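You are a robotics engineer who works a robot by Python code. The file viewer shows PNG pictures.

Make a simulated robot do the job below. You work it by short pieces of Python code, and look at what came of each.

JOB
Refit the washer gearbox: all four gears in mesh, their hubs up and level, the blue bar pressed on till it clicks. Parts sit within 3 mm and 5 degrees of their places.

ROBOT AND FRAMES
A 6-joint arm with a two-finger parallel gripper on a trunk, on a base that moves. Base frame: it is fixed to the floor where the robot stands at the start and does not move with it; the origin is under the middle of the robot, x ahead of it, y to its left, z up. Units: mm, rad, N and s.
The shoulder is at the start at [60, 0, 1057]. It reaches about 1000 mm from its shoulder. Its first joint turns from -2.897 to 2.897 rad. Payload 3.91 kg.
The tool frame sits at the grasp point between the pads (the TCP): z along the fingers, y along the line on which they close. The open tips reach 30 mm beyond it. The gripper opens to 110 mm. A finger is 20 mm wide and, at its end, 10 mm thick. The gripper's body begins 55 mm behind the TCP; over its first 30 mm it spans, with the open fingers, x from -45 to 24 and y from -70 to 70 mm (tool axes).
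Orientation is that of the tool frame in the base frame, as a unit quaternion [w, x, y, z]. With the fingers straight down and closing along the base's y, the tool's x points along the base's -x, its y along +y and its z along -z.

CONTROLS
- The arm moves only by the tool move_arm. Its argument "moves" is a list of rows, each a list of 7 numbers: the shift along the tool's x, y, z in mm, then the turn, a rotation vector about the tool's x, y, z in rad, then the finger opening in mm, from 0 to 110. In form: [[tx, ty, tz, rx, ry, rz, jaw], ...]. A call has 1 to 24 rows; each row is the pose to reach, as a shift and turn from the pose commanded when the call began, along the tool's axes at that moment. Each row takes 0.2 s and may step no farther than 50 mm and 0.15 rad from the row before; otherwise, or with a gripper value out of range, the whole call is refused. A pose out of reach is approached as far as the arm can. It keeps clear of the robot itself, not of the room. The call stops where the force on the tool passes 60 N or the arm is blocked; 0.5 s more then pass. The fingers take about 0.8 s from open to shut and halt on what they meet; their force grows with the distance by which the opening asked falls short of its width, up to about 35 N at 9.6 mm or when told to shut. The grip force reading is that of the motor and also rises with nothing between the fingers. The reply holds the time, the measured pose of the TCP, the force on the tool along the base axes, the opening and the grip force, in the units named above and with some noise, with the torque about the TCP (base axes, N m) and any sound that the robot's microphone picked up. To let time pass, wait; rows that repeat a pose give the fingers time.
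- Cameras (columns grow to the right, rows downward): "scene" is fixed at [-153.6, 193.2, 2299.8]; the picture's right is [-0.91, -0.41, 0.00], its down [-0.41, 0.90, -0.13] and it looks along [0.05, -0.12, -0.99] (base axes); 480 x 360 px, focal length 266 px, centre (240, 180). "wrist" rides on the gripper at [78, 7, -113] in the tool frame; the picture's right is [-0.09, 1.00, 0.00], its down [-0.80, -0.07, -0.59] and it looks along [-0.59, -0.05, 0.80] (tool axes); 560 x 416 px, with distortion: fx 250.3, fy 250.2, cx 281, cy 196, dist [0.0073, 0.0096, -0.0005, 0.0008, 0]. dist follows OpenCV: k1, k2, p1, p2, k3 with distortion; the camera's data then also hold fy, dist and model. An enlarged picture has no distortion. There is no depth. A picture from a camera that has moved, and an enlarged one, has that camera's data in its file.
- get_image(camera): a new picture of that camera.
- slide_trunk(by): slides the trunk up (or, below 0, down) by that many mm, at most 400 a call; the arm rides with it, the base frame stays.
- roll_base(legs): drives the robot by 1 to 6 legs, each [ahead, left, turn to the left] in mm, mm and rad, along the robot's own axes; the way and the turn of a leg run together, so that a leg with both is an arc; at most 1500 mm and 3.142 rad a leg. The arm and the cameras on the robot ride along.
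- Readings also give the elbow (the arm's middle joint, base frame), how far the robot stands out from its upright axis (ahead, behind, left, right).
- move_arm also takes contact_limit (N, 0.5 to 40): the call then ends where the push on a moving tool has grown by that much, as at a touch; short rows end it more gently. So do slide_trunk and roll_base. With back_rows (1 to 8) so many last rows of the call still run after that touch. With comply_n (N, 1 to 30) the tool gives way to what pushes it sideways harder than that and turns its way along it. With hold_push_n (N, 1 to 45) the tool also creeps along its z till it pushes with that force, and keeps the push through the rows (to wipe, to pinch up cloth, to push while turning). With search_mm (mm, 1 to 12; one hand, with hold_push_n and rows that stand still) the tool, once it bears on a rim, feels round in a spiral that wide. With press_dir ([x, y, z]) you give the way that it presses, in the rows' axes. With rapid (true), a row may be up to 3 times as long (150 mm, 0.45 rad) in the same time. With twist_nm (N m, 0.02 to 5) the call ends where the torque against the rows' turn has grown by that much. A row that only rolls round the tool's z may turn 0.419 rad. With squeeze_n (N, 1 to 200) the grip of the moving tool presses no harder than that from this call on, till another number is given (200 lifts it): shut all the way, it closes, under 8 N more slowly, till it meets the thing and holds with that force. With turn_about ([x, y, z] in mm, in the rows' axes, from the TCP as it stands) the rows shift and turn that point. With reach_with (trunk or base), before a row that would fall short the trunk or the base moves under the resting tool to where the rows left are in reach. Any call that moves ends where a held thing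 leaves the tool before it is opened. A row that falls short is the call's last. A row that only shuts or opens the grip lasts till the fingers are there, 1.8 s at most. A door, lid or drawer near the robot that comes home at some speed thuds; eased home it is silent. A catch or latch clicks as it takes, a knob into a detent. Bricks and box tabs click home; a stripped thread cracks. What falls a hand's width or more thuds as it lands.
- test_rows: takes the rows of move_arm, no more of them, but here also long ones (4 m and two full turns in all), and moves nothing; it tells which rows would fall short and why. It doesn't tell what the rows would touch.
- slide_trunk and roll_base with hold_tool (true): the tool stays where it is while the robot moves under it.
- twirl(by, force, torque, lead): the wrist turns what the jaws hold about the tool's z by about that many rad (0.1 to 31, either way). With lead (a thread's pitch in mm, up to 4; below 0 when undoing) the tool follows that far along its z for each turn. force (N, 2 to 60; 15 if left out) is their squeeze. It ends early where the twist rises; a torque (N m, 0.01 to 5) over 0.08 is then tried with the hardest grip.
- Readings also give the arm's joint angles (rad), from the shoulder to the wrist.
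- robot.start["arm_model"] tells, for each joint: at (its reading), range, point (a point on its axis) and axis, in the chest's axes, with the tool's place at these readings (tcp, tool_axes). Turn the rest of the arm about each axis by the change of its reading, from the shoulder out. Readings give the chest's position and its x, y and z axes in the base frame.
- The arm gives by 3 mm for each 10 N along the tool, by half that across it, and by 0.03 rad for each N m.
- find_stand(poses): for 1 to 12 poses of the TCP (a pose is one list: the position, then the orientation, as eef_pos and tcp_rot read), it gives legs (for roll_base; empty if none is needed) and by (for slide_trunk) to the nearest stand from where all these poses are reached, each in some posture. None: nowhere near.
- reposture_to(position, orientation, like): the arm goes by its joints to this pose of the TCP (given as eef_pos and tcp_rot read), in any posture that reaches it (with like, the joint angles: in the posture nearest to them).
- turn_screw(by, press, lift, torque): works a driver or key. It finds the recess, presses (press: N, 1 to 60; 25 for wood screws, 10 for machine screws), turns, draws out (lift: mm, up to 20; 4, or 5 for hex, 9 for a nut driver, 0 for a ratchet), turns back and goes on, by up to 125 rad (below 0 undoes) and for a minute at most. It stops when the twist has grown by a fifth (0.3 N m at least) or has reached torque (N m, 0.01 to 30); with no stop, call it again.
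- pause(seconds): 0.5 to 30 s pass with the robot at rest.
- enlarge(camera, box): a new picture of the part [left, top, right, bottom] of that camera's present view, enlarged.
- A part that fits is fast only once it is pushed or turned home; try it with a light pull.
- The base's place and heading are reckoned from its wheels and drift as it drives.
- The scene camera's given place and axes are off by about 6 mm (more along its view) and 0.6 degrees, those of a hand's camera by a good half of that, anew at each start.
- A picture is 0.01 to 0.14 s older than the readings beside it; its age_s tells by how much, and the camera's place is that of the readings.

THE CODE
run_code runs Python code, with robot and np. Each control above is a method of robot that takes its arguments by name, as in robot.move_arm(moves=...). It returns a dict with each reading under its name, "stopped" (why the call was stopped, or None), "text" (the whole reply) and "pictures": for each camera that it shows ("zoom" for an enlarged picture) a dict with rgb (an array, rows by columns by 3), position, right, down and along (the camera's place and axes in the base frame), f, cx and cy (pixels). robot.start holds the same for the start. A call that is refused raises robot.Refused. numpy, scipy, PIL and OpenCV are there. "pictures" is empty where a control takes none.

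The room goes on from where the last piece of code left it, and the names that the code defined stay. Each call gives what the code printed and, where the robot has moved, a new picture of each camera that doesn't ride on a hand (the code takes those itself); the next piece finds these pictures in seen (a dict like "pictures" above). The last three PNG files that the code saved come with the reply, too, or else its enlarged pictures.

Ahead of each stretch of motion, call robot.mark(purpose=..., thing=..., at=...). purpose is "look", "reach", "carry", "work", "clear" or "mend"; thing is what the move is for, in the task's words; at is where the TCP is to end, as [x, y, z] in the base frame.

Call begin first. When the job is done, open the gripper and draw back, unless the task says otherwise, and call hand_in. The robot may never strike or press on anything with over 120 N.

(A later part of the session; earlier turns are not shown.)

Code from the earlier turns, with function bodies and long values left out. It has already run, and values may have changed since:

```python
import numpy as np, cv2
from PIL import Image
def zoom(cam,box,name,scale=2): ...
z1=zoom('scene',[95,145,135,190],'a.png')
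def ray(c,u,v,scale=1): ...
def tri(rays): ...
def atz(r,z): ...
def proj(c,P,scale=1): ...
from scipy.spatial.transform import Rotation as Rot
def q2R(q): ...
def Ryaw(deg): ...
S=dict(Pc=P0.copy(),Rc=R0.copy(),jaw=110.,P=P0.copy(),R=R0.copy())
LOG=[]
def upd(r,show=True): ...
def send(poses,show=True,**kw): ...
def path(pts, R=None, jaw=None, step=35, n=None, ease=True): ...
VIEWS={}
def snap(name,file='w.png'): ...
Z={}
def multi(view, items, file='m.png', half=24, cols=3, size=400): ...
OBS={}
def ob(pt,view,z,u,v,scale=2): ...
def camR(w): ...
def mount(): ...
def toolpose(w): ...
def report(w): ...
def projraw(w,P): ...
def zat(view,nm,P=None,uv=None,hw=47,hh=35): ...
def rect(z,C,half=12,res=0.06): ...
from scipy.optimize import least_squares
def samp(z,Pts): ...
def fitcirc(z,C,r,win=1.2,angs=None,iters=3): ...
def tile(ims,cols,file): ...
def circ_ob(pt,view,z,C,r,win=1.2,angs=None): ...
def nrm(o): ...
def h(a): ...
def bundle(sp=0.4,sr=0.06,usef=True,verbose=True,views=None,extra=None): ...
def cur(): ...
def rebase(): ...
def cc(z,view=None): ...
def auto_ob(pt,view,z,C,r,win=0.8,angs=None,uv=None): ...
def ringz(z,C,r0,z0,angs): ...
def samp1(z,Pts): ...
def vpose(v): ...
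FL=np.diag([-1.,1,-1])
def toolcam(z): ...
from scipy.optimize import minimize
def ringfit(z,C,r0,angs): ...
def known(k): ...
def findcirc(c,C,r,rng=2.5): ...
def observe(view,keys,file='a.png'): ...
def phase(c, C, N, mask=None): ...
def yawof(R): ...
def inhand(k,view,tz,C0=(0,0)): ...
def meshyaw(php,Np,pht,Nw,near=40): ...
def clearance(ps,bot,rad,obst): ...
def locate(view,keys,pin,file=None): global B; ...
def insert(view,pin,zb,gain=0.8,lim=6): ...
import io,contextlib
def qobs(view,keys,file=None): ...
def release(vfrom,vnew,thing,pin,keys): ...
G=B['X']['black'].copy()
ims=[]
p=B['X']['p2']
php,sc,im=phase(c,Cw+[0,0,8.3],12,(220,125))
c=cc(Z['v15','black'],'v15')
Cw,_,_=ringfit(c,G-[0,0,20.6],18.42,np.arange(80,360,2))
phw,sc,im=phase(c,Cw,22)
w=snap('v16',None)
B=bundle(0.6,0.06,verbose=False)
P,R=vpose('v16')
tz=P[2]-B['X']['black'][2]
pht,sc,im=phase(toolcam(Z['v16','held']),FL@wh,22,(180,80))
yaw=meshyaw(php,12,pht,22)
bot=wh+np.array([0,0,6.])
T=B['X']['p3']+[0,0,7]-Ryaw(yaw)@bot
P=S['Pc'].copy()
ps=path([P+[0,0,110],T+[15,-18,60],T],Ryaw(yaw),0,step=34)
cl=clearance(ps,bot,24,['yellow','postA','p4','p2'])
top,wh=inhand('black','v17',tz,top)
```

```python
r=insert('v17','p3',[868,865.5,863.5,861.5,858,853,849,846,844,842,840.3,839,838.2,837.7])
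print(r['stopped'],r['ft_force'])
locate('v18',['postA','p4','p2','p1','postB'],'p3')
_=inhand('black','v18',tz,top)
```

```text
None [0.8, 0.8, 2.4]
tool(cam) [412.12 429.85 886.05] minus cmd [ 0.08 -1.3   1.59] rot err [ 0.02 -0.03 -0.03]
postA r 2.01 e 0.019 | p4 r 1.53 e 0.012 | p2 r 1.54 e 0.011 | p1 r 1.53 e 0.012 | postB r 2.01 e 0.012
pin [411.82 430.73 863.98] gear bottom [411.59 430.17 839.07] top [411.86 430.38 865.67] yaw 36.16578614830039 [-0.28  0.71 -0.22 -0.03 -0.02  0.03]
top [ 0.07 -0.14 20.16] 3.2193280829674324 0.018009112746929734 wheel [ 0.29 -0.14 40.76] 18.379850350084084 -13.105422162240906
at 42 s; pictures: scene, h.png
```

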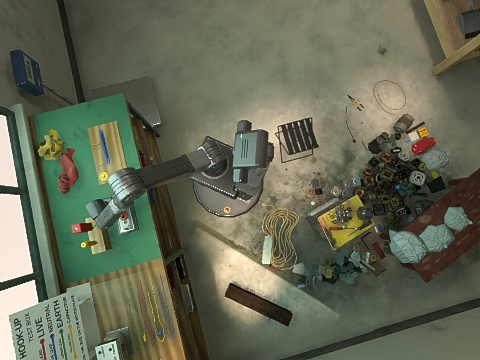

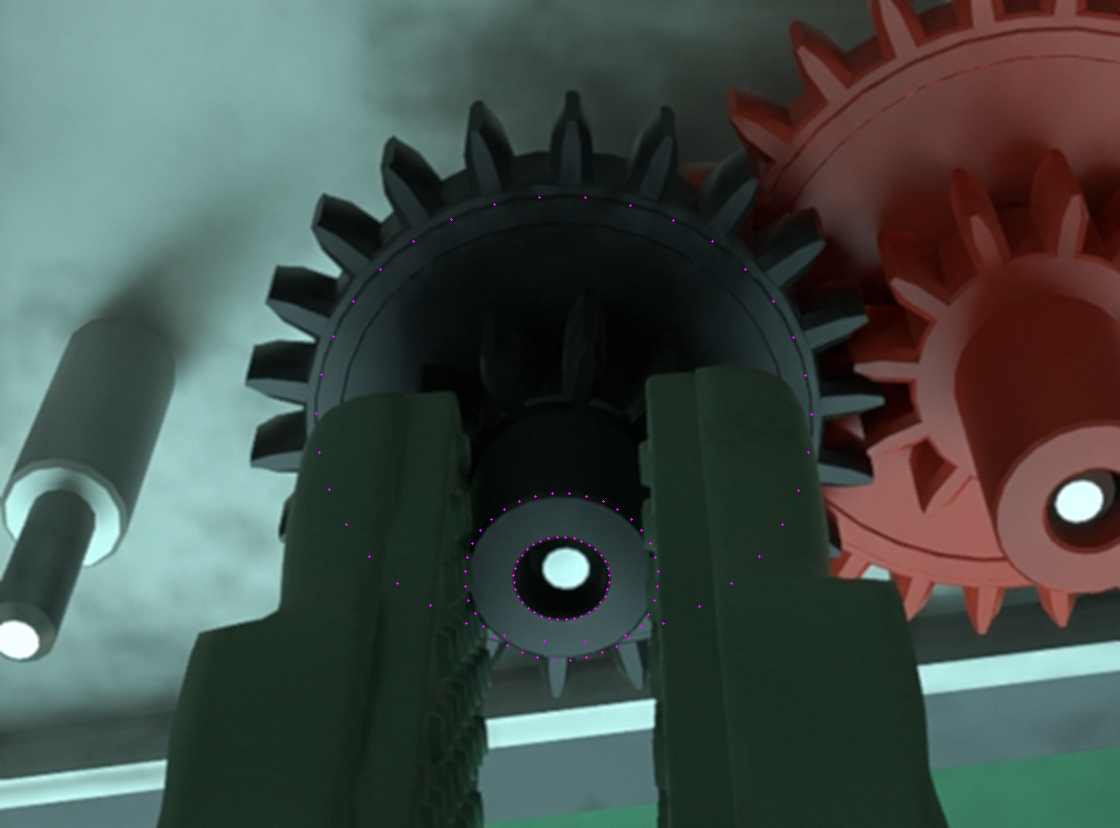

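```python
P=release('v18','v19','black gear','p3',['postA','p4','p3','p2','p1','postB'])
G=B['X']['yellow'].copy()
robot.mark(purpose='reach',thing='yellow gear',at=[float(G[0]),float(G[1]),848.2])
ps=path([P+[20,-14,55],[G[0]-5,G[1]+3,945],[G[0],G[1],869]],Ryaw(40),28,step=36)
print(clearance(ps,np.array([0,0,30.]),30,['p4','postA']))
r=send(ps)
w=snap('v20');report(w)
qobs('v20',['yellow','barB','postA'],'a.png')
B=bundle(0.6,0.06,verbose=False);print(vpose('v20')[0],B['dv']['v20'],B['X']['yellow'])
```

```text
None [0.4, 0.0, -0.2] 23.2
v19 postA r 2.02 e 0.011 | p4 r 1.53 e 0.012 | p3 r 1.81 e 0.138 | p2 r 1.55 e 0.010 | p1 r 1.53 e 0.011 | postB r 2.01 e 0.014
{'p4': 20.0, 'postA': 21.6}
{'stopped': None, 'clock': 46.0, 'eef_pos': [597.1, 312.1, 866.0], 'tcp_rot': [0.001, -0.342, 0.94, 0.0], 'ft_force': [0.1, -0.5, 0.7], 'moment': [0.02, -0.01, 0.01], 'gripper_width': 27.1, 'finger_force': 0.1, "joints allow a turn about the tool's z of": [2.967, -2.793]}
 cmd [596.07 313.76 869.  ] err [ 1.03 -1.66 -3.  ] rot err deg [ 0.04 -0.11 -0.01]
tool(cam) [596.68 312.3  866.27] minus cmd [ 0.61 -1.46 -2.73] rot err [ 0.2  -0.19 -0.06]
v20 yellow r 2.94 e 0.012 | barB r 3.95 e 0.019 | postA r 2.17 e 0.188
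[594.42 311.86 866.39] [-2.26 -0.44  0.11 -0.02 -0.16  0.46] [596.28 313.86 828.47]
at 46 s; pictures: scene, b.png, w.png, a.png
```

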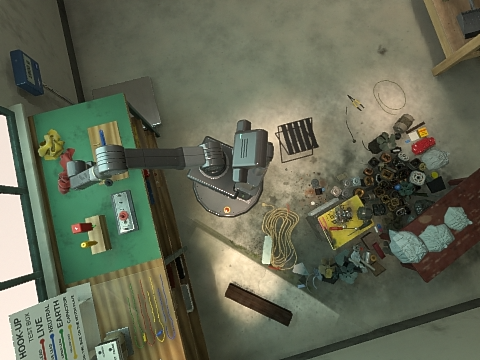

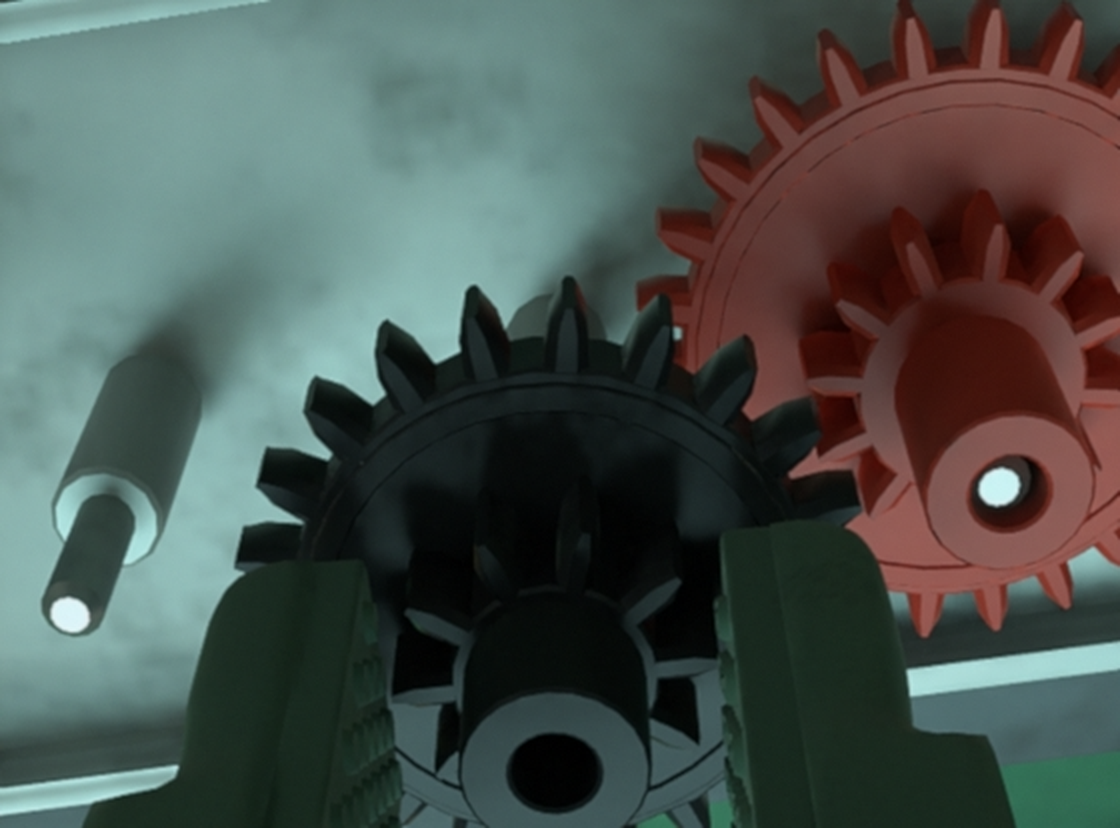

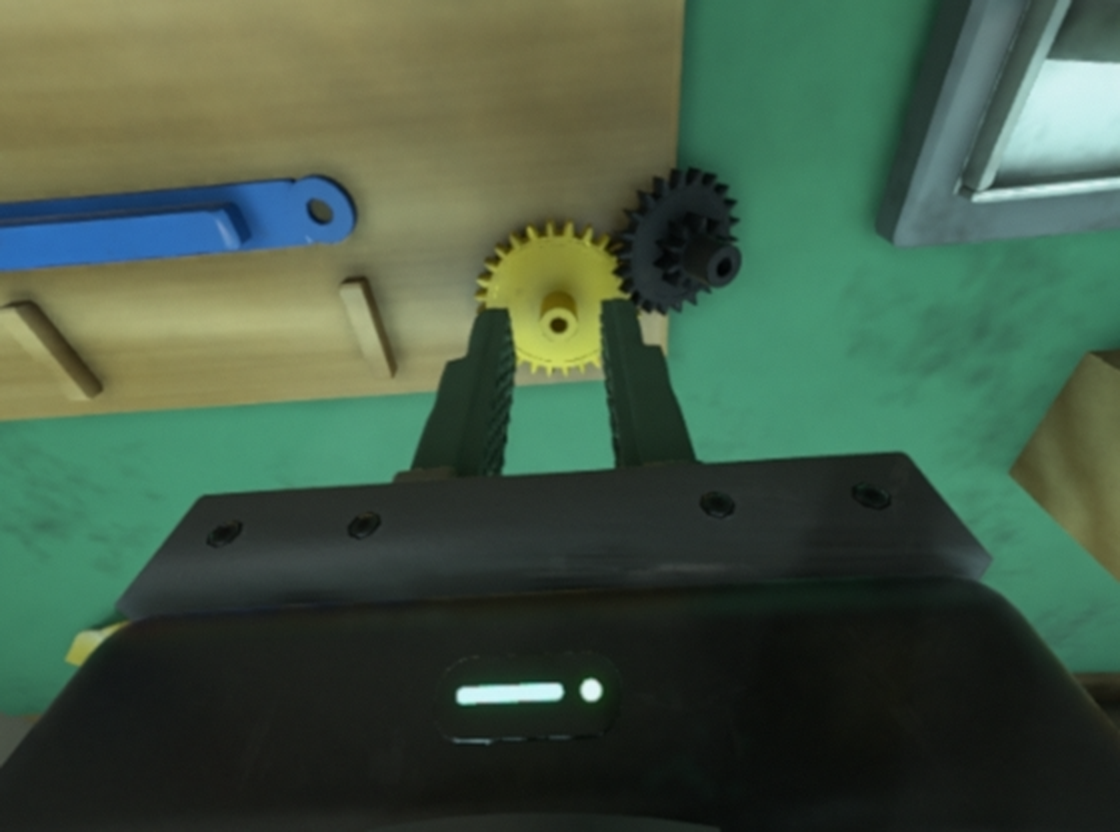

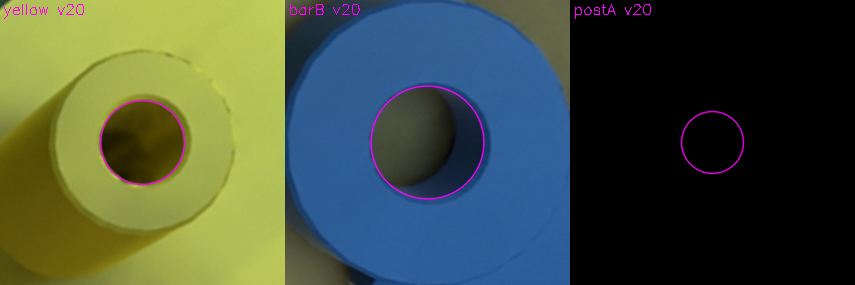

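```python
del OBS['postA']['v20'],OBS['p3']['v19']
B=bundle(0.6,0.06,verbose=False);print(vpose('v20')[0],B['dv']['v20'],B['X']['yellow'])
print(LOG[-1]['text']);print(LOG[-2]['text'])
z=zat('v20','blk',uv=(338,122),hw=58,hh=43)
Image.fromarray((255*(z['rgb']/255.)**0.6).astype(np.uint8)).resize((1120,828),Image.LANCZOS).save('a.png')
zs1=zoom('scene',[90,168,130,198],'b.png')
zs2=zoom('scene',[100,185,140,240],'c.png')
```

```text
[594.58 311.98 866.95] [-2.1  -0.33  0.67 -0.05 -0.02  0.09] [596.38 313.87 828.45]
clock: 46.0
eef_pos: [597.1, 312.1, 866.0]
tcp_rot: [0.001, -0.342, 0.94, 0.0]
ft_force: [0.1, -0.5, 0.7]
moment: [0.02, -0.01, 0.01]
gripper_width: 27.1
finger_force: 0.1
joint angles: [-0.632, 1.042, 0.0, 1.131, 0.0, 0.967, -0.066]
elbow: [338.5, 203.3, 1316.7]
joints allow a turn about the tool's z of: [2.967, -2.793]
trunk travel left (down, up): [-472.0, 68.0]
robot x, y, heading: [-1.6, -0.5, 0.003]
stands out: [650.0, 280.0, 421.0, 280.0]
chest position: [2.0, 2.2, 1057.3]
chest axes: [[1.0, 0.0, -0.0014], [0.0, 1.0, -0.0013], [0.0014, 0.0013, 1.0]]
clock: 43.7
eef_pos: [412.7, 430.6, 913.9]
tcp_rot: [-0.002, -0.311, 0.951, 0.0]
ft_force: [0.4, 0.0, -0.2]
moment: [-0.01, -0.01, -0.02]
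gripper_width: 23.2
finger_force: 4.6
joint angles: [-1.002, 0.86, 0.0, 1.351, 0.002, 0.932, 0.368]
elbow: [220.2, 246.7, 1378.3]
joints allow a turn about the tool's z of: [2.618, -3.316]
trunk travel left (down, up): [-472.0, 68.0]
robot x, y, heading: [-1.6, -0.5, 0.003]
stands out: [465.0, 280.0, 525.0, 280.0]
chest position: [-0.6, 1.7, 1057.6]
chest axes: [[1.0, 0.0, -0.0007], [0.0, 1.0, -0.0018], [0.0007, 0.0018, 1.0]]
at 46 s; pictures: a.png, b.png, c.png
```

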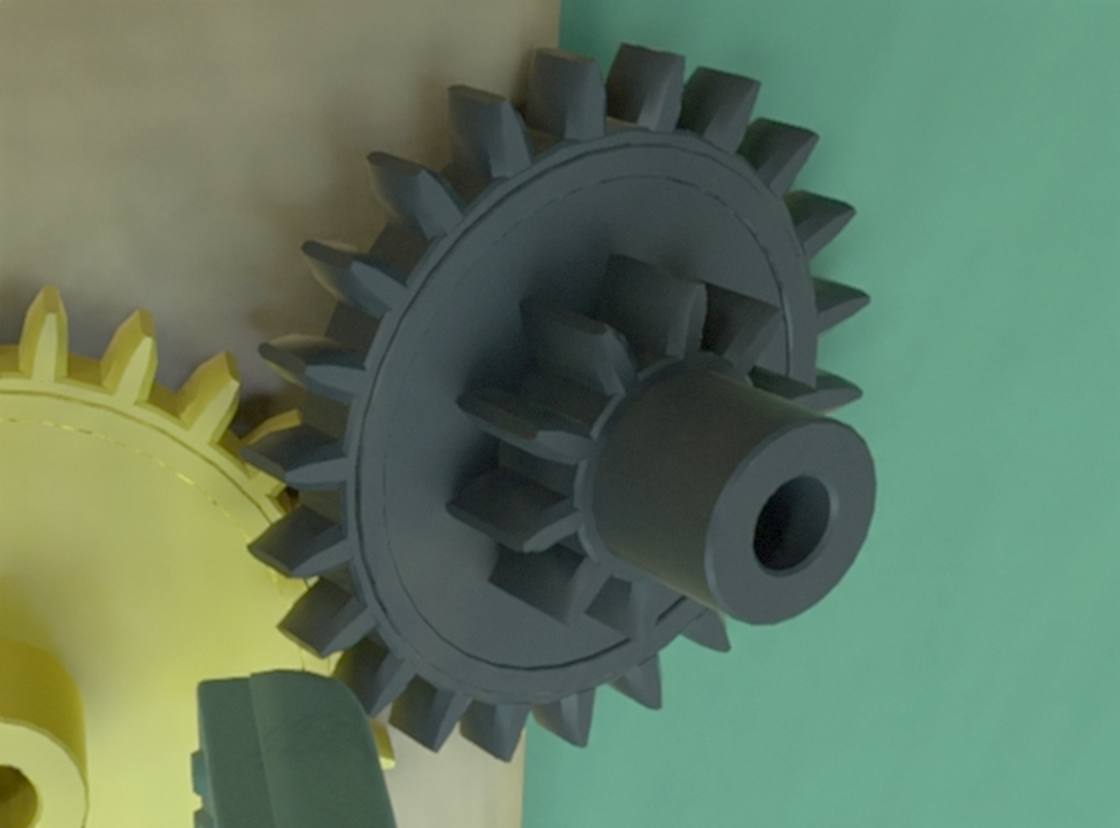

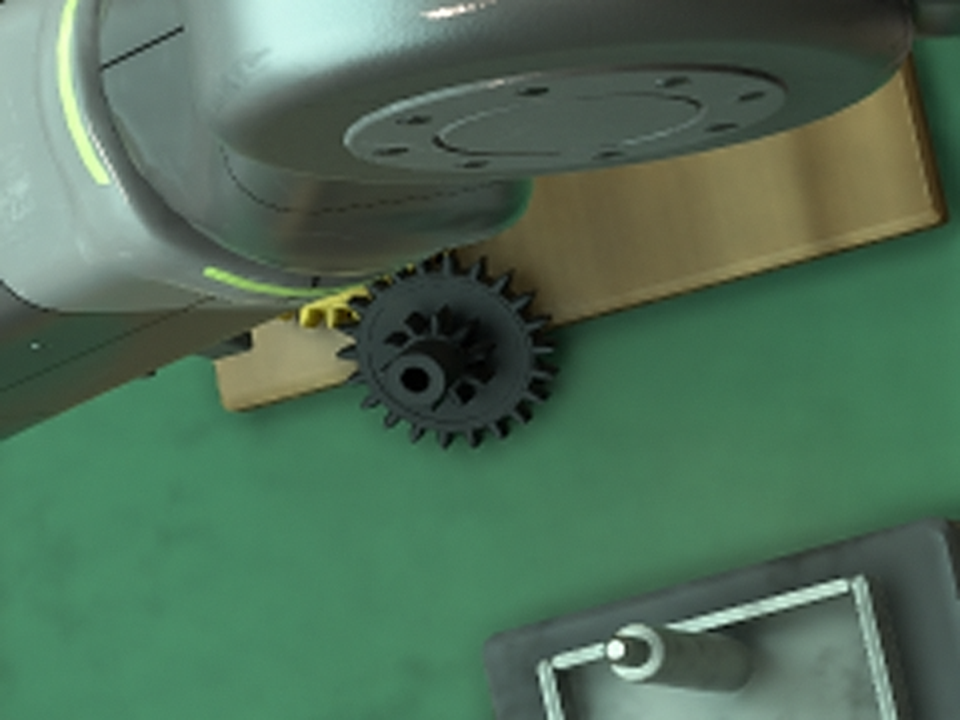

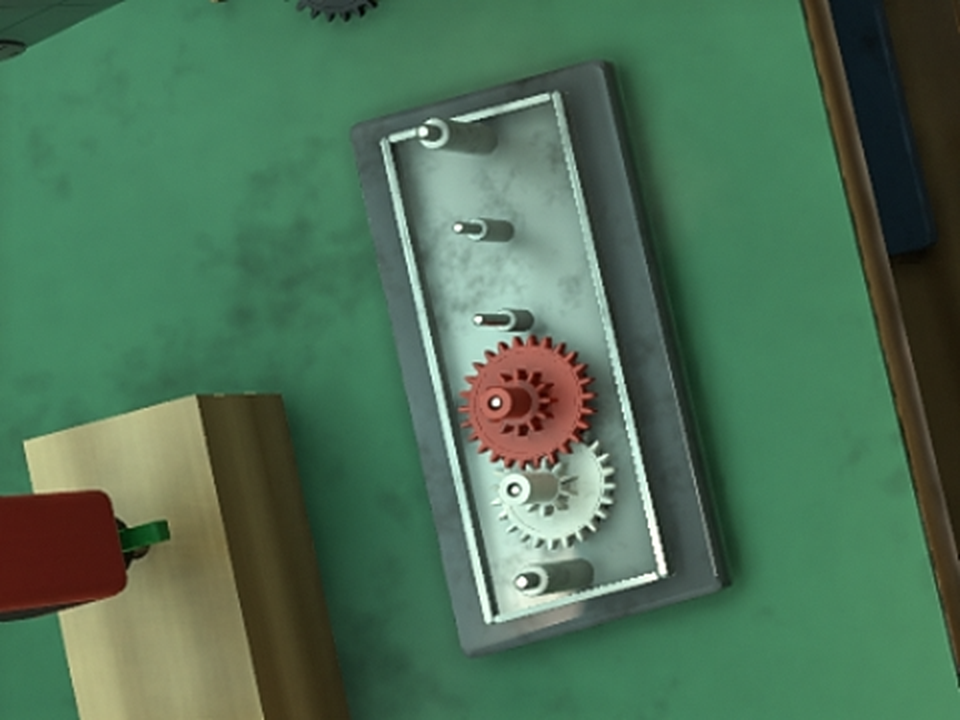

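```python
c=cc(Z['v20','blk'],'v20')
def frame(n):
    n=n/np.linalg.norm(n);e1=np.cross([0,1,0],n);e1/=np.linalg.norm(e1);return e1,np.cross(n,e1),n
def planepts(c,uv,C,n):
    out=[]
    for u,v in uv:
        o,d=ray(c,u,v,2);out.append(o+d*((C-o)@n)/(d@n))
    return np.array(out)
ring_uv=[(357,490),(372,380),(430,255),(510,186),(640,143),(740,172),(795,250),(808,350),(372,580),(430,645),(530,667),(600,652)]
hole_uv=[(754,540),(775,492),(808,476),(831,505),(812,555),(776,571)]
hub_uv=[(706,555),(735,470),(815,419),(875,485),(845,575),(770,624)]
def f0(x):
    n=np.array([x[3],x[4],1]);n/=np.linalg.norm(n);C=x[:3];Cw=C-20.6*n
    return np.r_[np.linalg.norm(planepts(c,ring_uv,Cw,n)-Cw,axis=1)-18.4,np.linalg.norm(planepts(c,hole_uv,C,n)-C,axis=1)-2.95,np.linalg.norm(planepts(c,hub_uv,C,n)-C,axis=1)-6.4]
s=least_squares(f0,[560,340,833,-.1,.1]);print(s.x,np.std(s.fun))
a=np.radians(np.arange(0,360,2))
def circ3(C,n,r):
    e1,e2,n=frame(n);return C+r*(np.outer(np.cos(a),e1)+np.outer(np.sin(a),e2))
def cost(x):
    n=np.array([x[3]/20,x[4]/20,1]);n/=np.linalg.norm(n);C=x[:3];Cw=C-20.6*n
    S_=lambda C,r:samp1(c,circ3(C,n,r))
    return np.mean(np.clip(S_(Cw,18.4)-(S_(Cw,18.05)+S_(Cw,18.75))/2,-15,15))-0.3*np.mean(np.clip(S_(C,3.3)-S_(C,2.8),-30,30))
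x0=s.x*[1,1,1,20,20]
s2=minimize(cost,x0,method='Nelder-Mead',options=dict(initial_simplex=x0+np.vstack([np.zeros(5),0.2*np.eye(5)]),maxiter=3000));x=s2.x/[1,1,1,20,20]
Cb=x[:3];nb=np.array([x[3],x[4],1]);nb/=np.linalg.norm(nb)
print(cost(x0),s2.fun,Cb,nb*100,'tilt',np.degrees(np.arccos(nb[2])),'toward',np.degrees(np.arctan2(nb[1],nb[0])),'bottom centre',Cb-26.6*nb)
im=cv2.resize((255*(c['rgb']/255.)**0.6).astype(np.uint8),None,fx=2,fy=2)
for C_,r_ in((Cb,3.05),(Cb,6.4),(Cb-20.6*nb,18.4),(Cb-12.3*nb,6.5),(Cb-26.6*nb,24)):
    for u in proj(c,circ3(C_,nb,r_)[::3],2):cv2.circle(im,tuple(np.round(u).astype(int).tolist()),1,(255,0,255),-1)
Image.fromarray(im).save('a.png')
print('lowest rim',circ3(Cb-26.6*nb,nb,24)[:,2].min(), circ3(Cb-26.6*nb,nb,24)[:,2].max())
# cross-check with the scene camera, shifted so that the post's tip agrees
off=B['X']['postA']-atz(ray(zs1,616,650,2),B['X']['postA'][2]);off2=B['X']['yellow']-atz(ray(z1,283,499,2),B['X']['yellow'][2])
print(off,off2,atz(ray(zs1,415,379,2),Cb[2])+off2)
```

```text
[549.49 340.78 835.19  -0.29   0.38] 0.3023944470927585
-9.031417282280668 -10.092367628580309 [549.55 340.89 835.07] [-24.28  34.14  90.8 ] tilt 24.769401465908285 toward 125.42177430631665 bottom centre [556.01 331.81 810.92]
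lowest rim 800.8601749071395 820.9705862122987
[-36.     3.37   0.  ] [-39.31   4.29   0.  ] [549.35 340.52 835.07]
at 46 s; pictures: a.png
```

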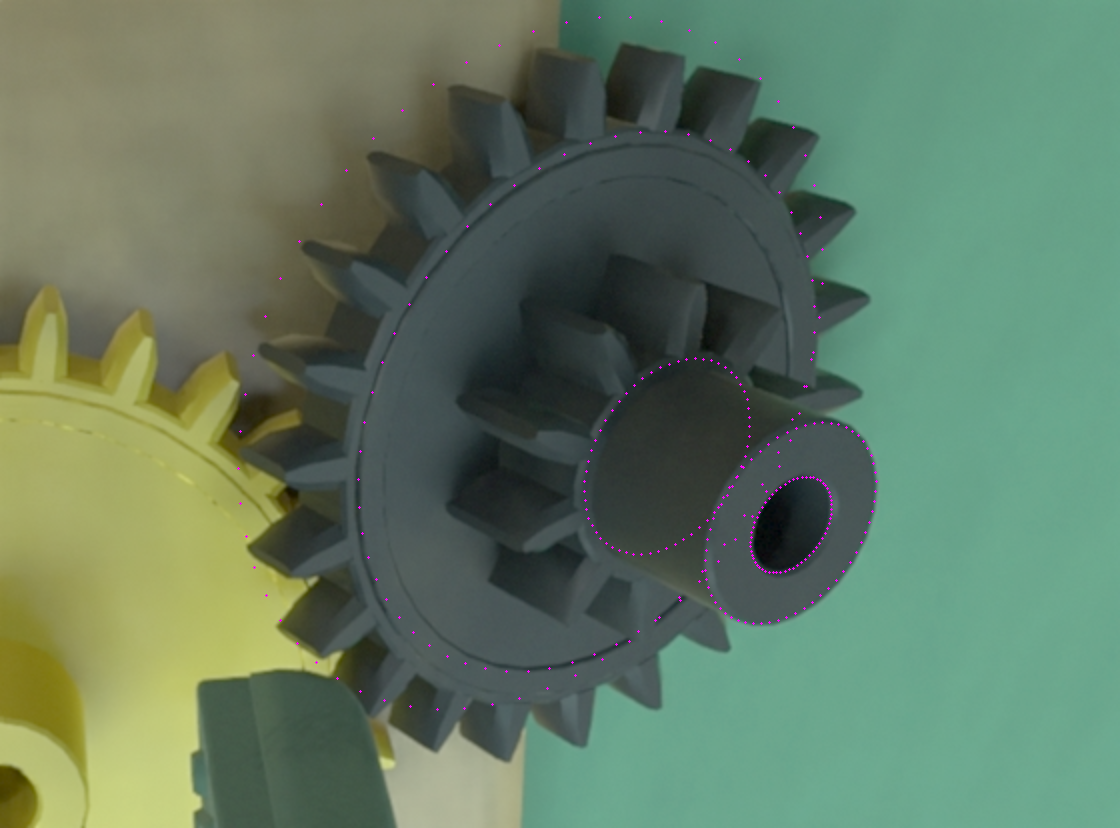

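```python
W=lambda v:cc(VIEWS[v]['w'],v)
a0,e=tri([ray(W('v20'),1092,350,2),ray(W('v15'),998,479,2),ray(W('v2'),1025,381,2)]);print('block bottom corner',a0,e)
b0,e=tri([ray(W('v5'),902,352,2),ray(W('v6'),778,405,2),ray(W('v11'),830,414,2)]);print('other bottom corner',b0,e)
o,d=ray(W('v5'),970,418,2);t=((b0-o)[:2]@d[:2])/(d[:2]@d[:2]);print('top',o+t*d)
for zz in(950,1000,1050):print('driver top',atz(ray(robot.start['pictures']['scene'],75,228),zz)+off)
ax=np.cross([0,0,1],nb);Rt=Rot.from_rotvec(ax/np.linalg.norm(ax)*np.arccos(nb[2])).as_matrix()@Ryaw(40)
Tg=Cb+20.5*nb;Tp=Cb+44*nb
for q in([24,70,-55],[-45,70,-55],[35,105,-85],[-55,105,-85],[0,0,-206]):
    p=Tg+Rt@np.array(q,float);print(q,p,'behind row',(p-B['X']['postA'])@np.array([.77,.64,0]),'along',(p-B['X']['postA'])@np.array([-.64,.77,0]))
print('block',(a0-B['X']['postA'])@np.array([.77,.64,0]),(a0-B['X']['postA'])@np.array([-.64,.77,0]))
S['Pc'],S['Rc']=vpose('v20');P=S['Pc'].copy()
ps=path([(P+Tp)/2+[0,0,22],Tp],Rt,28,step=20)
print(clearance(ps,np.array([0,0,30.]),25,['yellow']))
for p,R,_ in ps:print([p+R@np.array([0,y,30.]) for y in(-24,24)])
rows=[[*map(float,S['Rc'].T@(p-S['Pc'])),*map(float,Rot.from_matrix(S['Rc'].T@R).as_rotvec()),28.] for p,R,_ in ps+[(Tg,Rt,28)]]
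print(robot.test_rows(moves=rows)['text'])
```

```text
block bottom corner [497.42 496.3  806.64] [0.93, 0.49, 1.1]
other bottom corner [377.3  649.62 801.42] [0.46, 0.31, 0.31]
top [377.83 649.59 869.14]
driver top [536.51 591.41 950.  ]
driver top [ 509.62  576.79 1000.  ]
driver top [ 482.72  562.16 1050.  ]
[24, 70, -55] [471.46 399.78 875.19] behind row 25.898931179147283 along 16.08922180479125
[-45, 70, -55] [524.61 443.72 872.88] behind row 94.94624184966204 along 15.90611638895069
[35, 105, -85] [435.06 427.21 888.18] behind row 15.432003394255474 along 60.50627536853388
[-55, 105, -85] [504.39 484.53 885.17] behind row 105.49371296449209 along 60.26744221743749
[0, 0, -206] [ 494.55  418.23 1040.73] behind row 55.48693304318725 along 15.511954178595918
block 107.66585257148228 73.79383683448651
{'yellow': 8.5}
[array([603.87, 297.92, 844.62]), array([573.06, 334.6 , 841.56])]
[array([593.06, 305.45, 854.07]), array([562.57, 341.71, 846.37])]
[array([579.74, 314.97, 859.82]), array([549.9 , 350.32, 847.01])]
[array([567.71, 323.68, 859.94]), array([538.72, 357.83, 842.69])]
[array([560.31, 329.08, 857.8 ]), array([532.  , 362.27, 837.76])]
every row is in reach
at 46 s; pictures: scene
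```

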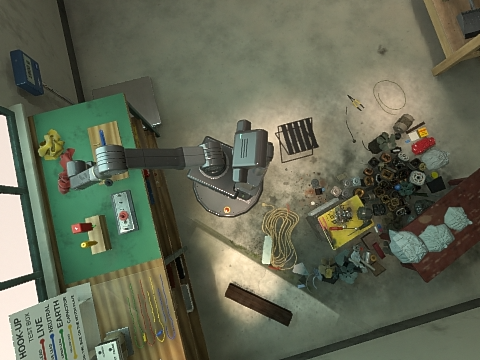

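```python
robot.mark(purpose='mend',thing='black gear',at=[float(v) for v in Tg])
ps=path([(P+Tp)/2+[0,0,30],Tp],Rt,26,step=16)
r=send(ps)
w=snap('v21');report(w)
z=zat('v21','blk',Cb-15*nb,hw=62,hh=46)
Image.fromarray((255*(z['rgb']/255.)**0.6).astype(np.uint8)).resize((1120,828),Image.LANCZOS).save('a.png')
```

```text
{'stopped': None, 'clock': 47.9, 'eef_pos': [541.7, 357.3, 873.4], 'tcp_rot': [0.054, -0.335, 0.918, -0.207], 'ft_force': [0.3, 0.5, -0.7], 'moment': [-0.02, -0.02, 0.03], 'gripper_width': 27.1, 'finger_force': 0.0, "joints allow a turn about the tool's z of": [2.443, -3.491]}
 cmd [538.87 355.92 875.02] err [ 2.83  1.38 -1.62] rot err deg [-0.14  0.33  0.02]
tool(cam) [539.86 357.28 875.45] minus cmd [0.99 1.36 0.43] rot err [-0.09  0.22 -0.  ]
at 48 s; pictures: scene, w.png, a.png
```

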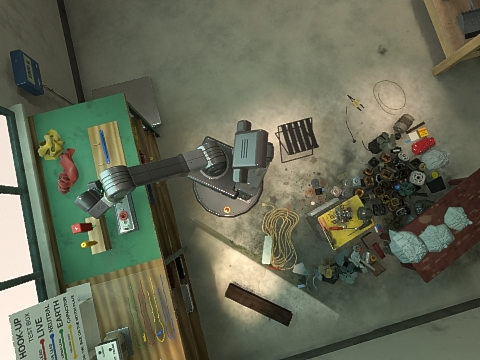

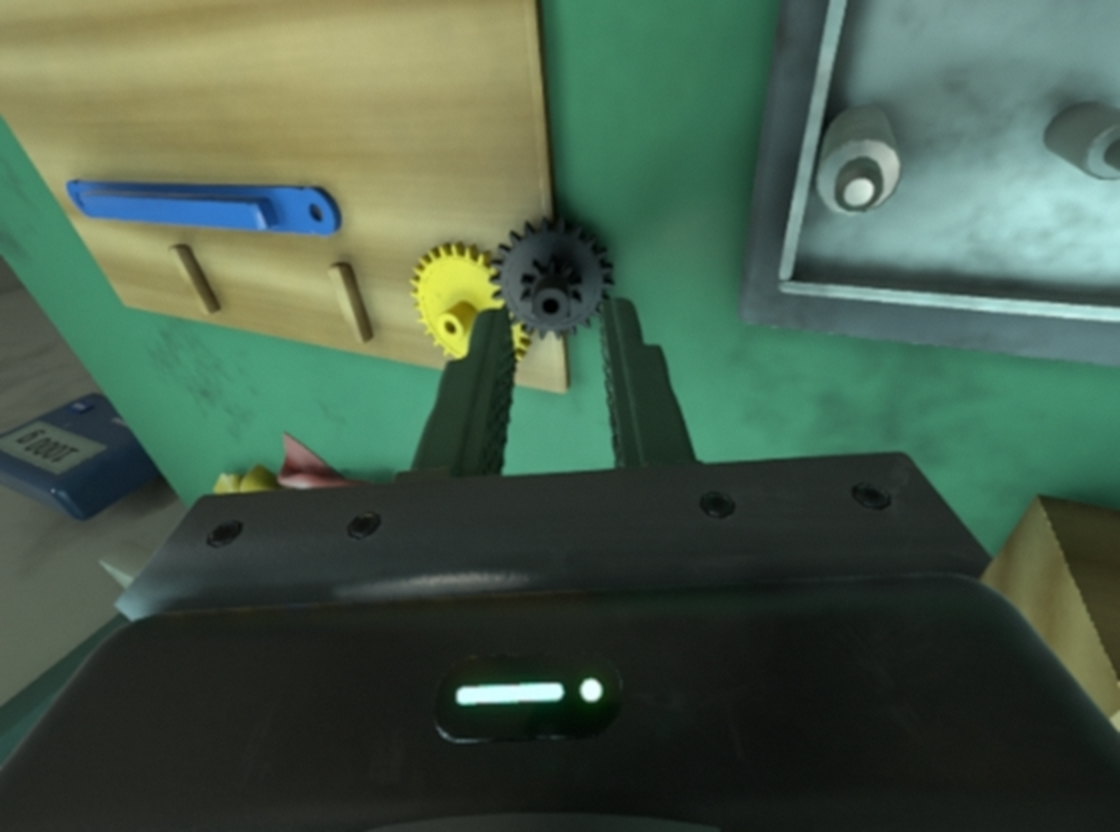

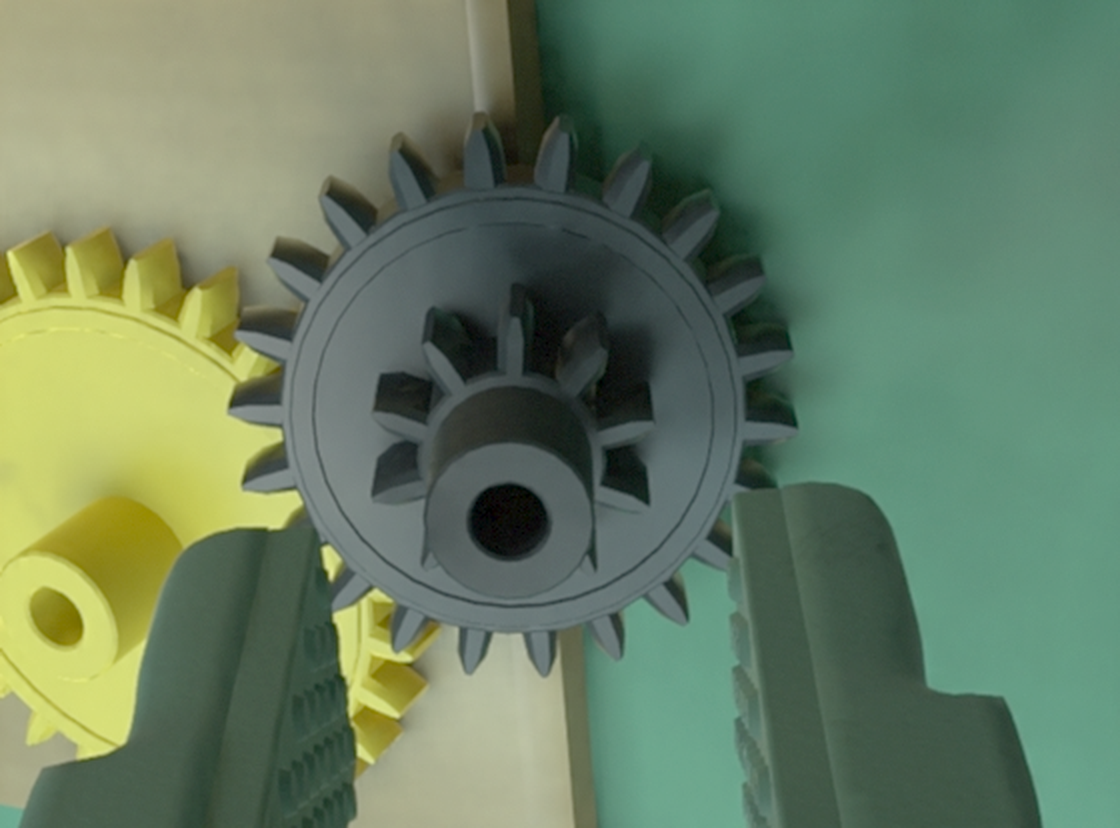

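```python
qobs('v21',['yellow','barB','postA'],'b.png')
B=bundle(0.7,0.06,verbose=False);print(B['dv']['v21'],B['dv']['v20'],B['pm'],B['X']['yellow'])
cs=[cc(Z[v,'blk'],v) for v in('v20','v21')]
Cb,e=tri([ray(cs[0],793,524,2),ray(cs[1],510,521,2)]);print(Cb,e)
def cost(x):
    n=np.array([x[3]/20,x[4]/20,1]);n/=np.linalg.norm(n);t=0
    for i,c in enumerate(cs):
        C=x[:3]+(x[5:8] if i==0 else 0);Cw=C-20.6*n
        S_=lambda C,r:samp1(c,circ3(C,n,r))
        t+=np.mean(np.clip(S_(Cw,18.4)-(S_(Cw,18.05)+S_(Cw,18.75))/2,-15,15))-0.3*np.mean(np.clip(S_(C,3.3)-S_(C,2.8),-30,30))
    return t+0.3*np.sum(x[5:]**2)
x0=np.r_[Cb,20*nb[:2]/nb[2],0,0,0]
for i in range(2):
    s2=minimize(cost,x0,method='Nelder-Mead',options=dict(initial_simplex=x0+np.vstack([np.zeros(8),0.2*np.eye(8)]),maxiter=4000));x0=s2.x
Cb=x0[:3];nb=np.array([x0[3]/20,x0[4]/20,1]);nb/=np.linalg.norm(nb)
P,R=vpose('v21');print(s2.fun,x0,'in tool',R.T@(Cb-P),R.T@nb*100)
```

```text
v21 yellow r 2.95 e 0.021 | barB r 3.95 e 0.020 | postA r 2.02 e 0.017
[ 0.17  0.61 -1.45 -0.    0.    0.04] [-1.91 -0.33  0.6  -0.05 -0.02  0.09] [  78.16    8.3  -110.62] [596.27 313.65 829.58]
[549.38 340.47 836.51] [0.01, 0.01]
-19.879764997682713 [549.49 340.44 836.47  -5.18   7.48   0.09   0.25  -0.38] in tool [ 2.43 -2.   42.34] [  -0.12   -0.46 -100.  ]
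at 48 s; pictures: b.png
```

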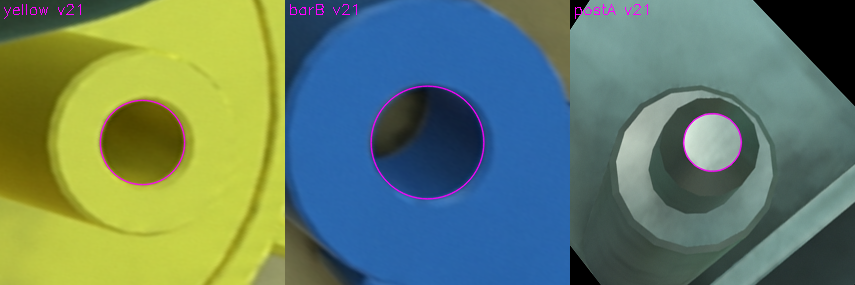

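```python
S['Pc'],S['Rc']=vpose('v21')
Tg=Cb-S['Rc']@np.array([0,-.15,20.8])
ps=path([Tg+12*nb,Tg],None,26,step=11)
r=send(ps+[(ps[-1][0],ps[-1][1],0)])
w=snap('v22');report(w)
qobs('v22',['barB','postA'],'b.png')
B=bundle(0.7,0.06,verbose=False)
P,R=vpose('v22');print(R.T@(Cb-P));tz=(R.T@(Cb-P))[2]
top,wh=inhand('black','v22',tz)
pht,sc,im=phase(toolcam(Z['v22','held']),FL@wh,22,(180,80))
c=cc(Z['v19','g'],'v19');p=B['X']['p2']
Cw,_,_=ringfit(c,[p[0],p[1],p[2]-27],22.45,np.arange(200,330,2));print(Cw,p)
php,sc2,im2=phase(c,Cw+[0,0,8.3],12,(250,90));print('red pinion',php,sc2,'held',pht,sc,meshyaw(php,12,pht,22))
tile([cv2.resize(i,(460,460)) for i in(im,im2)],2,'a.png')
```

```text
{'stopped': None, 'clock': 49.4, 'eef_pos': [546.0, 348.8, 855.9], 'tcp_rot': [0.053, -0.336, 0.917, -0.207], 'ft_force': [0.4, -0.4, 0.9], 'moment': [0.0, 0.0, 0.01], 'gripper_width': 11.6, 'finger_force': 35.3, "joints allow a turn about the tool's z of": [2.443, -3.491]}
 cmd [544.42 347.67 855.31] err [1.58 1.13 0.59] rot err deg [-0.11  0.23  0.11]
tool(cam) [544.84 348.52 856.25] minus cmd [0.42 0.85 0.95] rot err [-0.05  0.12 -0.01]
v22 barB r 3.92 e 0.021 | postA r 2.00 e 0.021
[ 1.04 -0.12 21.29]
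top [ 0.85 -0.03 21.29] 3.2568557660256534 0.03232471479921517 wheel [ 0.14 -0.23 41.89] 18.18250396439511 -10.65244196426455
[389.17 457.67 837.71] [389.7  457.31 864.71]
red pinion 28.6 29.75905798690114 held 1.2000000000000002 18.179700420049194 44.54259122253768
at 49 s; pictures: scene, b.png, h.png, a.png
```

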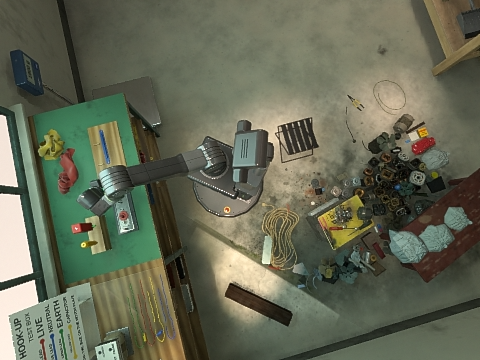

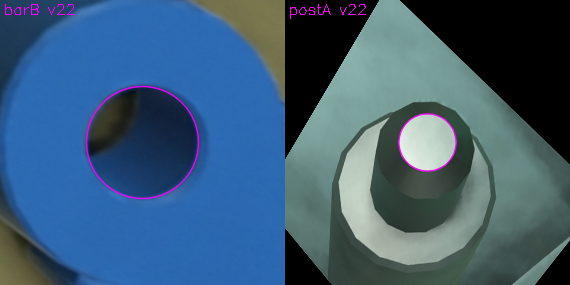

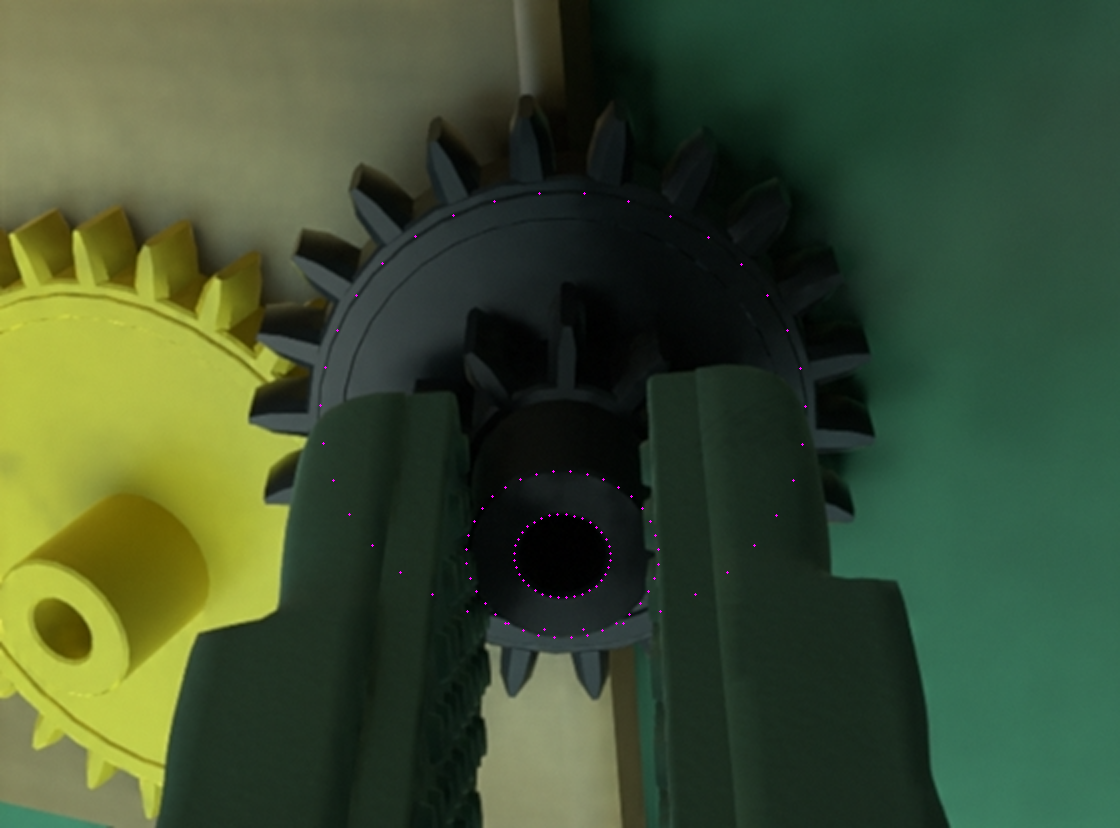

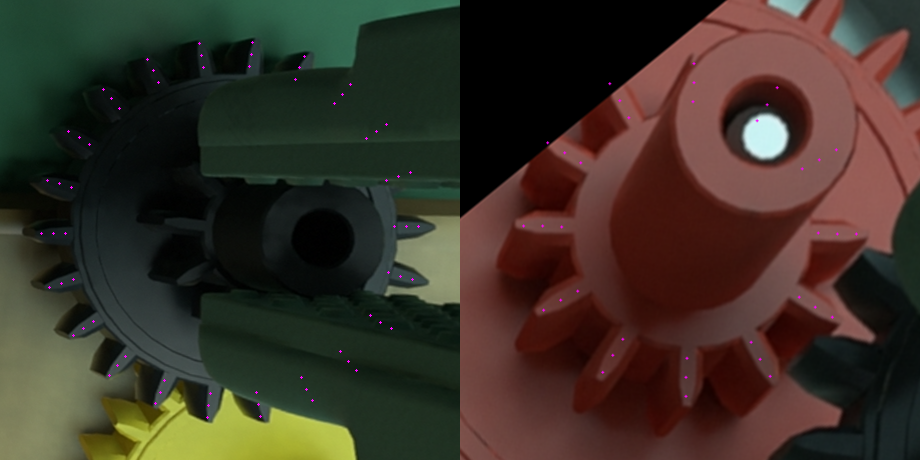

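```python
yaw=meshyaw(php,12,pht,22)
bot=wh+np.array([0,0,6.])
T=B['X']['p3']+[0,0,9]-Ryaw(yaw)@bot
S['Pc'],S['Rc']=vpose('v22');P=S['Pc'].copy()
ps=path([P+[-8,12,85],T+[15,-8,55],T],Ryaw(yaw),0,step=28)
cl=clearance(ps,bot,24,['postA','p4','p2']);print(cl,len(ps))
assert cl.get('postA',99)>18 and cl.get('p4',99)>12
robot.mark(purpose='mend',thing='black gear',at=[float(T[0]),float(T[1]),887.5])
r=send(ps)
locate('v23',['postA','p4','p2','p1','postB'],'p3','a.png')
top,wh=inhand('black','v23',tz,top)
for v in('v17','v18','v22','v23'):
    c=toolcam(Z[v,'held']);t_=20.16 if v in('v17','v18') else tz
    C,rr,e=fitcirc(c,findcirc(c,[0,0,-t_],3.05,3),3.2,.4)
    Cw,r2,sc=ringfit(c,[C[0],C[1],-t_-20.6],18.3,np.r_[np.arange(95,266,2),np.arange(-14,15,1)])
    print(v,FL@C,rr,FL@Cw,r2,sc)
```

```text
{'postA': 13.2, 'p4': 20.0} 10
Traceback (most recent call last):
  File "code39", line 7, in <module>
    assert cl.get('postA',99)>18 and cl.get('p4',99)>12
           ^^^^^^^^^^^^^^^^^^^^^^^^^^^^^^^^^^^^^^^^^^^^
AssertionError
at 49 s; pictures: none, as the robot has not moved
```

```python
ps=path([P+[-8,12,100],T+[15,-8,62],T],Ryaw(yaw),0,step=28)
cl=clearance(ps,bot,24,['postA','p4','p2']);print(cl,len(ps))
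assert cl.get('postA',99)>18 and cl.get('p4',99)>12
robot.mark(purpose='mend',thing='black gear',at=[float(T[0]),float(T[1]),887.5])
r=send(ps)
locate('v23',['postA','p4','p2','p1','postB'],'p3','a.png')
top,wh=inhand('black','v23',tz,top)
for v in('v17','v18','v22','v23'):
    c=toolcam(Z[v,'held']);t_=20.16 if v in('v17','v18') else tz
    C,rr,e=fitcirc(c,findcirc(c,[0,0,-t_],3.05,3),3.2,.4)
    Cw,r2,sc=ringfit(c,[C[0],C[1],-t_-20.6],18.3,np.r_[np.arange(95,266,2),np.arange(-14,15,1)])
    print(v,FL@C,rr,FL@Cw,r2,sc)
print(B['pm'])
```

```text
{'postA': 21.8, 'p4': 21.1} 11
{'stopped': None, 'clock': 52.1, 'eef_pos': [413.9, 429.5, 923.7], 'tcp_rot': [0.002, -0.377, 0.926, 0.0], 'ft_force': [0.0, 0.3, 1.1], 'moment': [0.02, -0.02, 0.04], 'gripper_width': 11.6, 'finger_force': 35.0, "joints allow a turn about the tool's z of": [2.793, -3.142]}
 cmd [411.72 431.01 921.66] err [ 2.18 -1.51  2.04] rot err deg [ 0.09 -0.21 -0.24]
tool(cam) [411.72 431.13 923.83] minus cmd [0.   0.12 2.18] rot err [ 0.16 -0.18 -0.3 ]
postA r 2.02 e 0.018 | p4 r 1.53 e 0.015 | p2 r 1.55 e 0.013 | p1 r 1.54 e 0.011 | postB r 2.01 e 0.019
pin [411.63 430.77 865.06] gear bottom [412.47 429.73 875.46] top [411.72 429.32 902.06] yaw 44.27901806968241 [ 0.52 -1.25 -0.48 -0.02 -0.01  0.03]
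top [ 0.81 -0.04 21.29] 3.2507438650019456 0.02198064497445351 wheel [ 0.08 -0.23 41.89] 18.214401802771157 -9.817323241872893
v17 [-0.28 -0.17 20.16] 3.2300018026373296 [-0.04 -0.18 40.76] 18.528865180231072 -9.38817657681927
v18 [-0.27 -0.17 20.16] 3.2431599423038917 [-0.05 -0.17 40.76] 18.523239788340792 -10.016059534325116
v22 [ 0.8  -0.03 21.29] 3.2614892201142274 [-0.03 -0.24 41.89] 18.302865443948335 -8.764472363904032
v23 [ 0.81 -0.04 21.29] 3.249232456591956 [-0.15 -0.24 41.89] 18.34012746548242 -7.9815610167686435
[  78.27    8.3  -110.81]
at 52 s; pictures: scene, a.png, h.png
```

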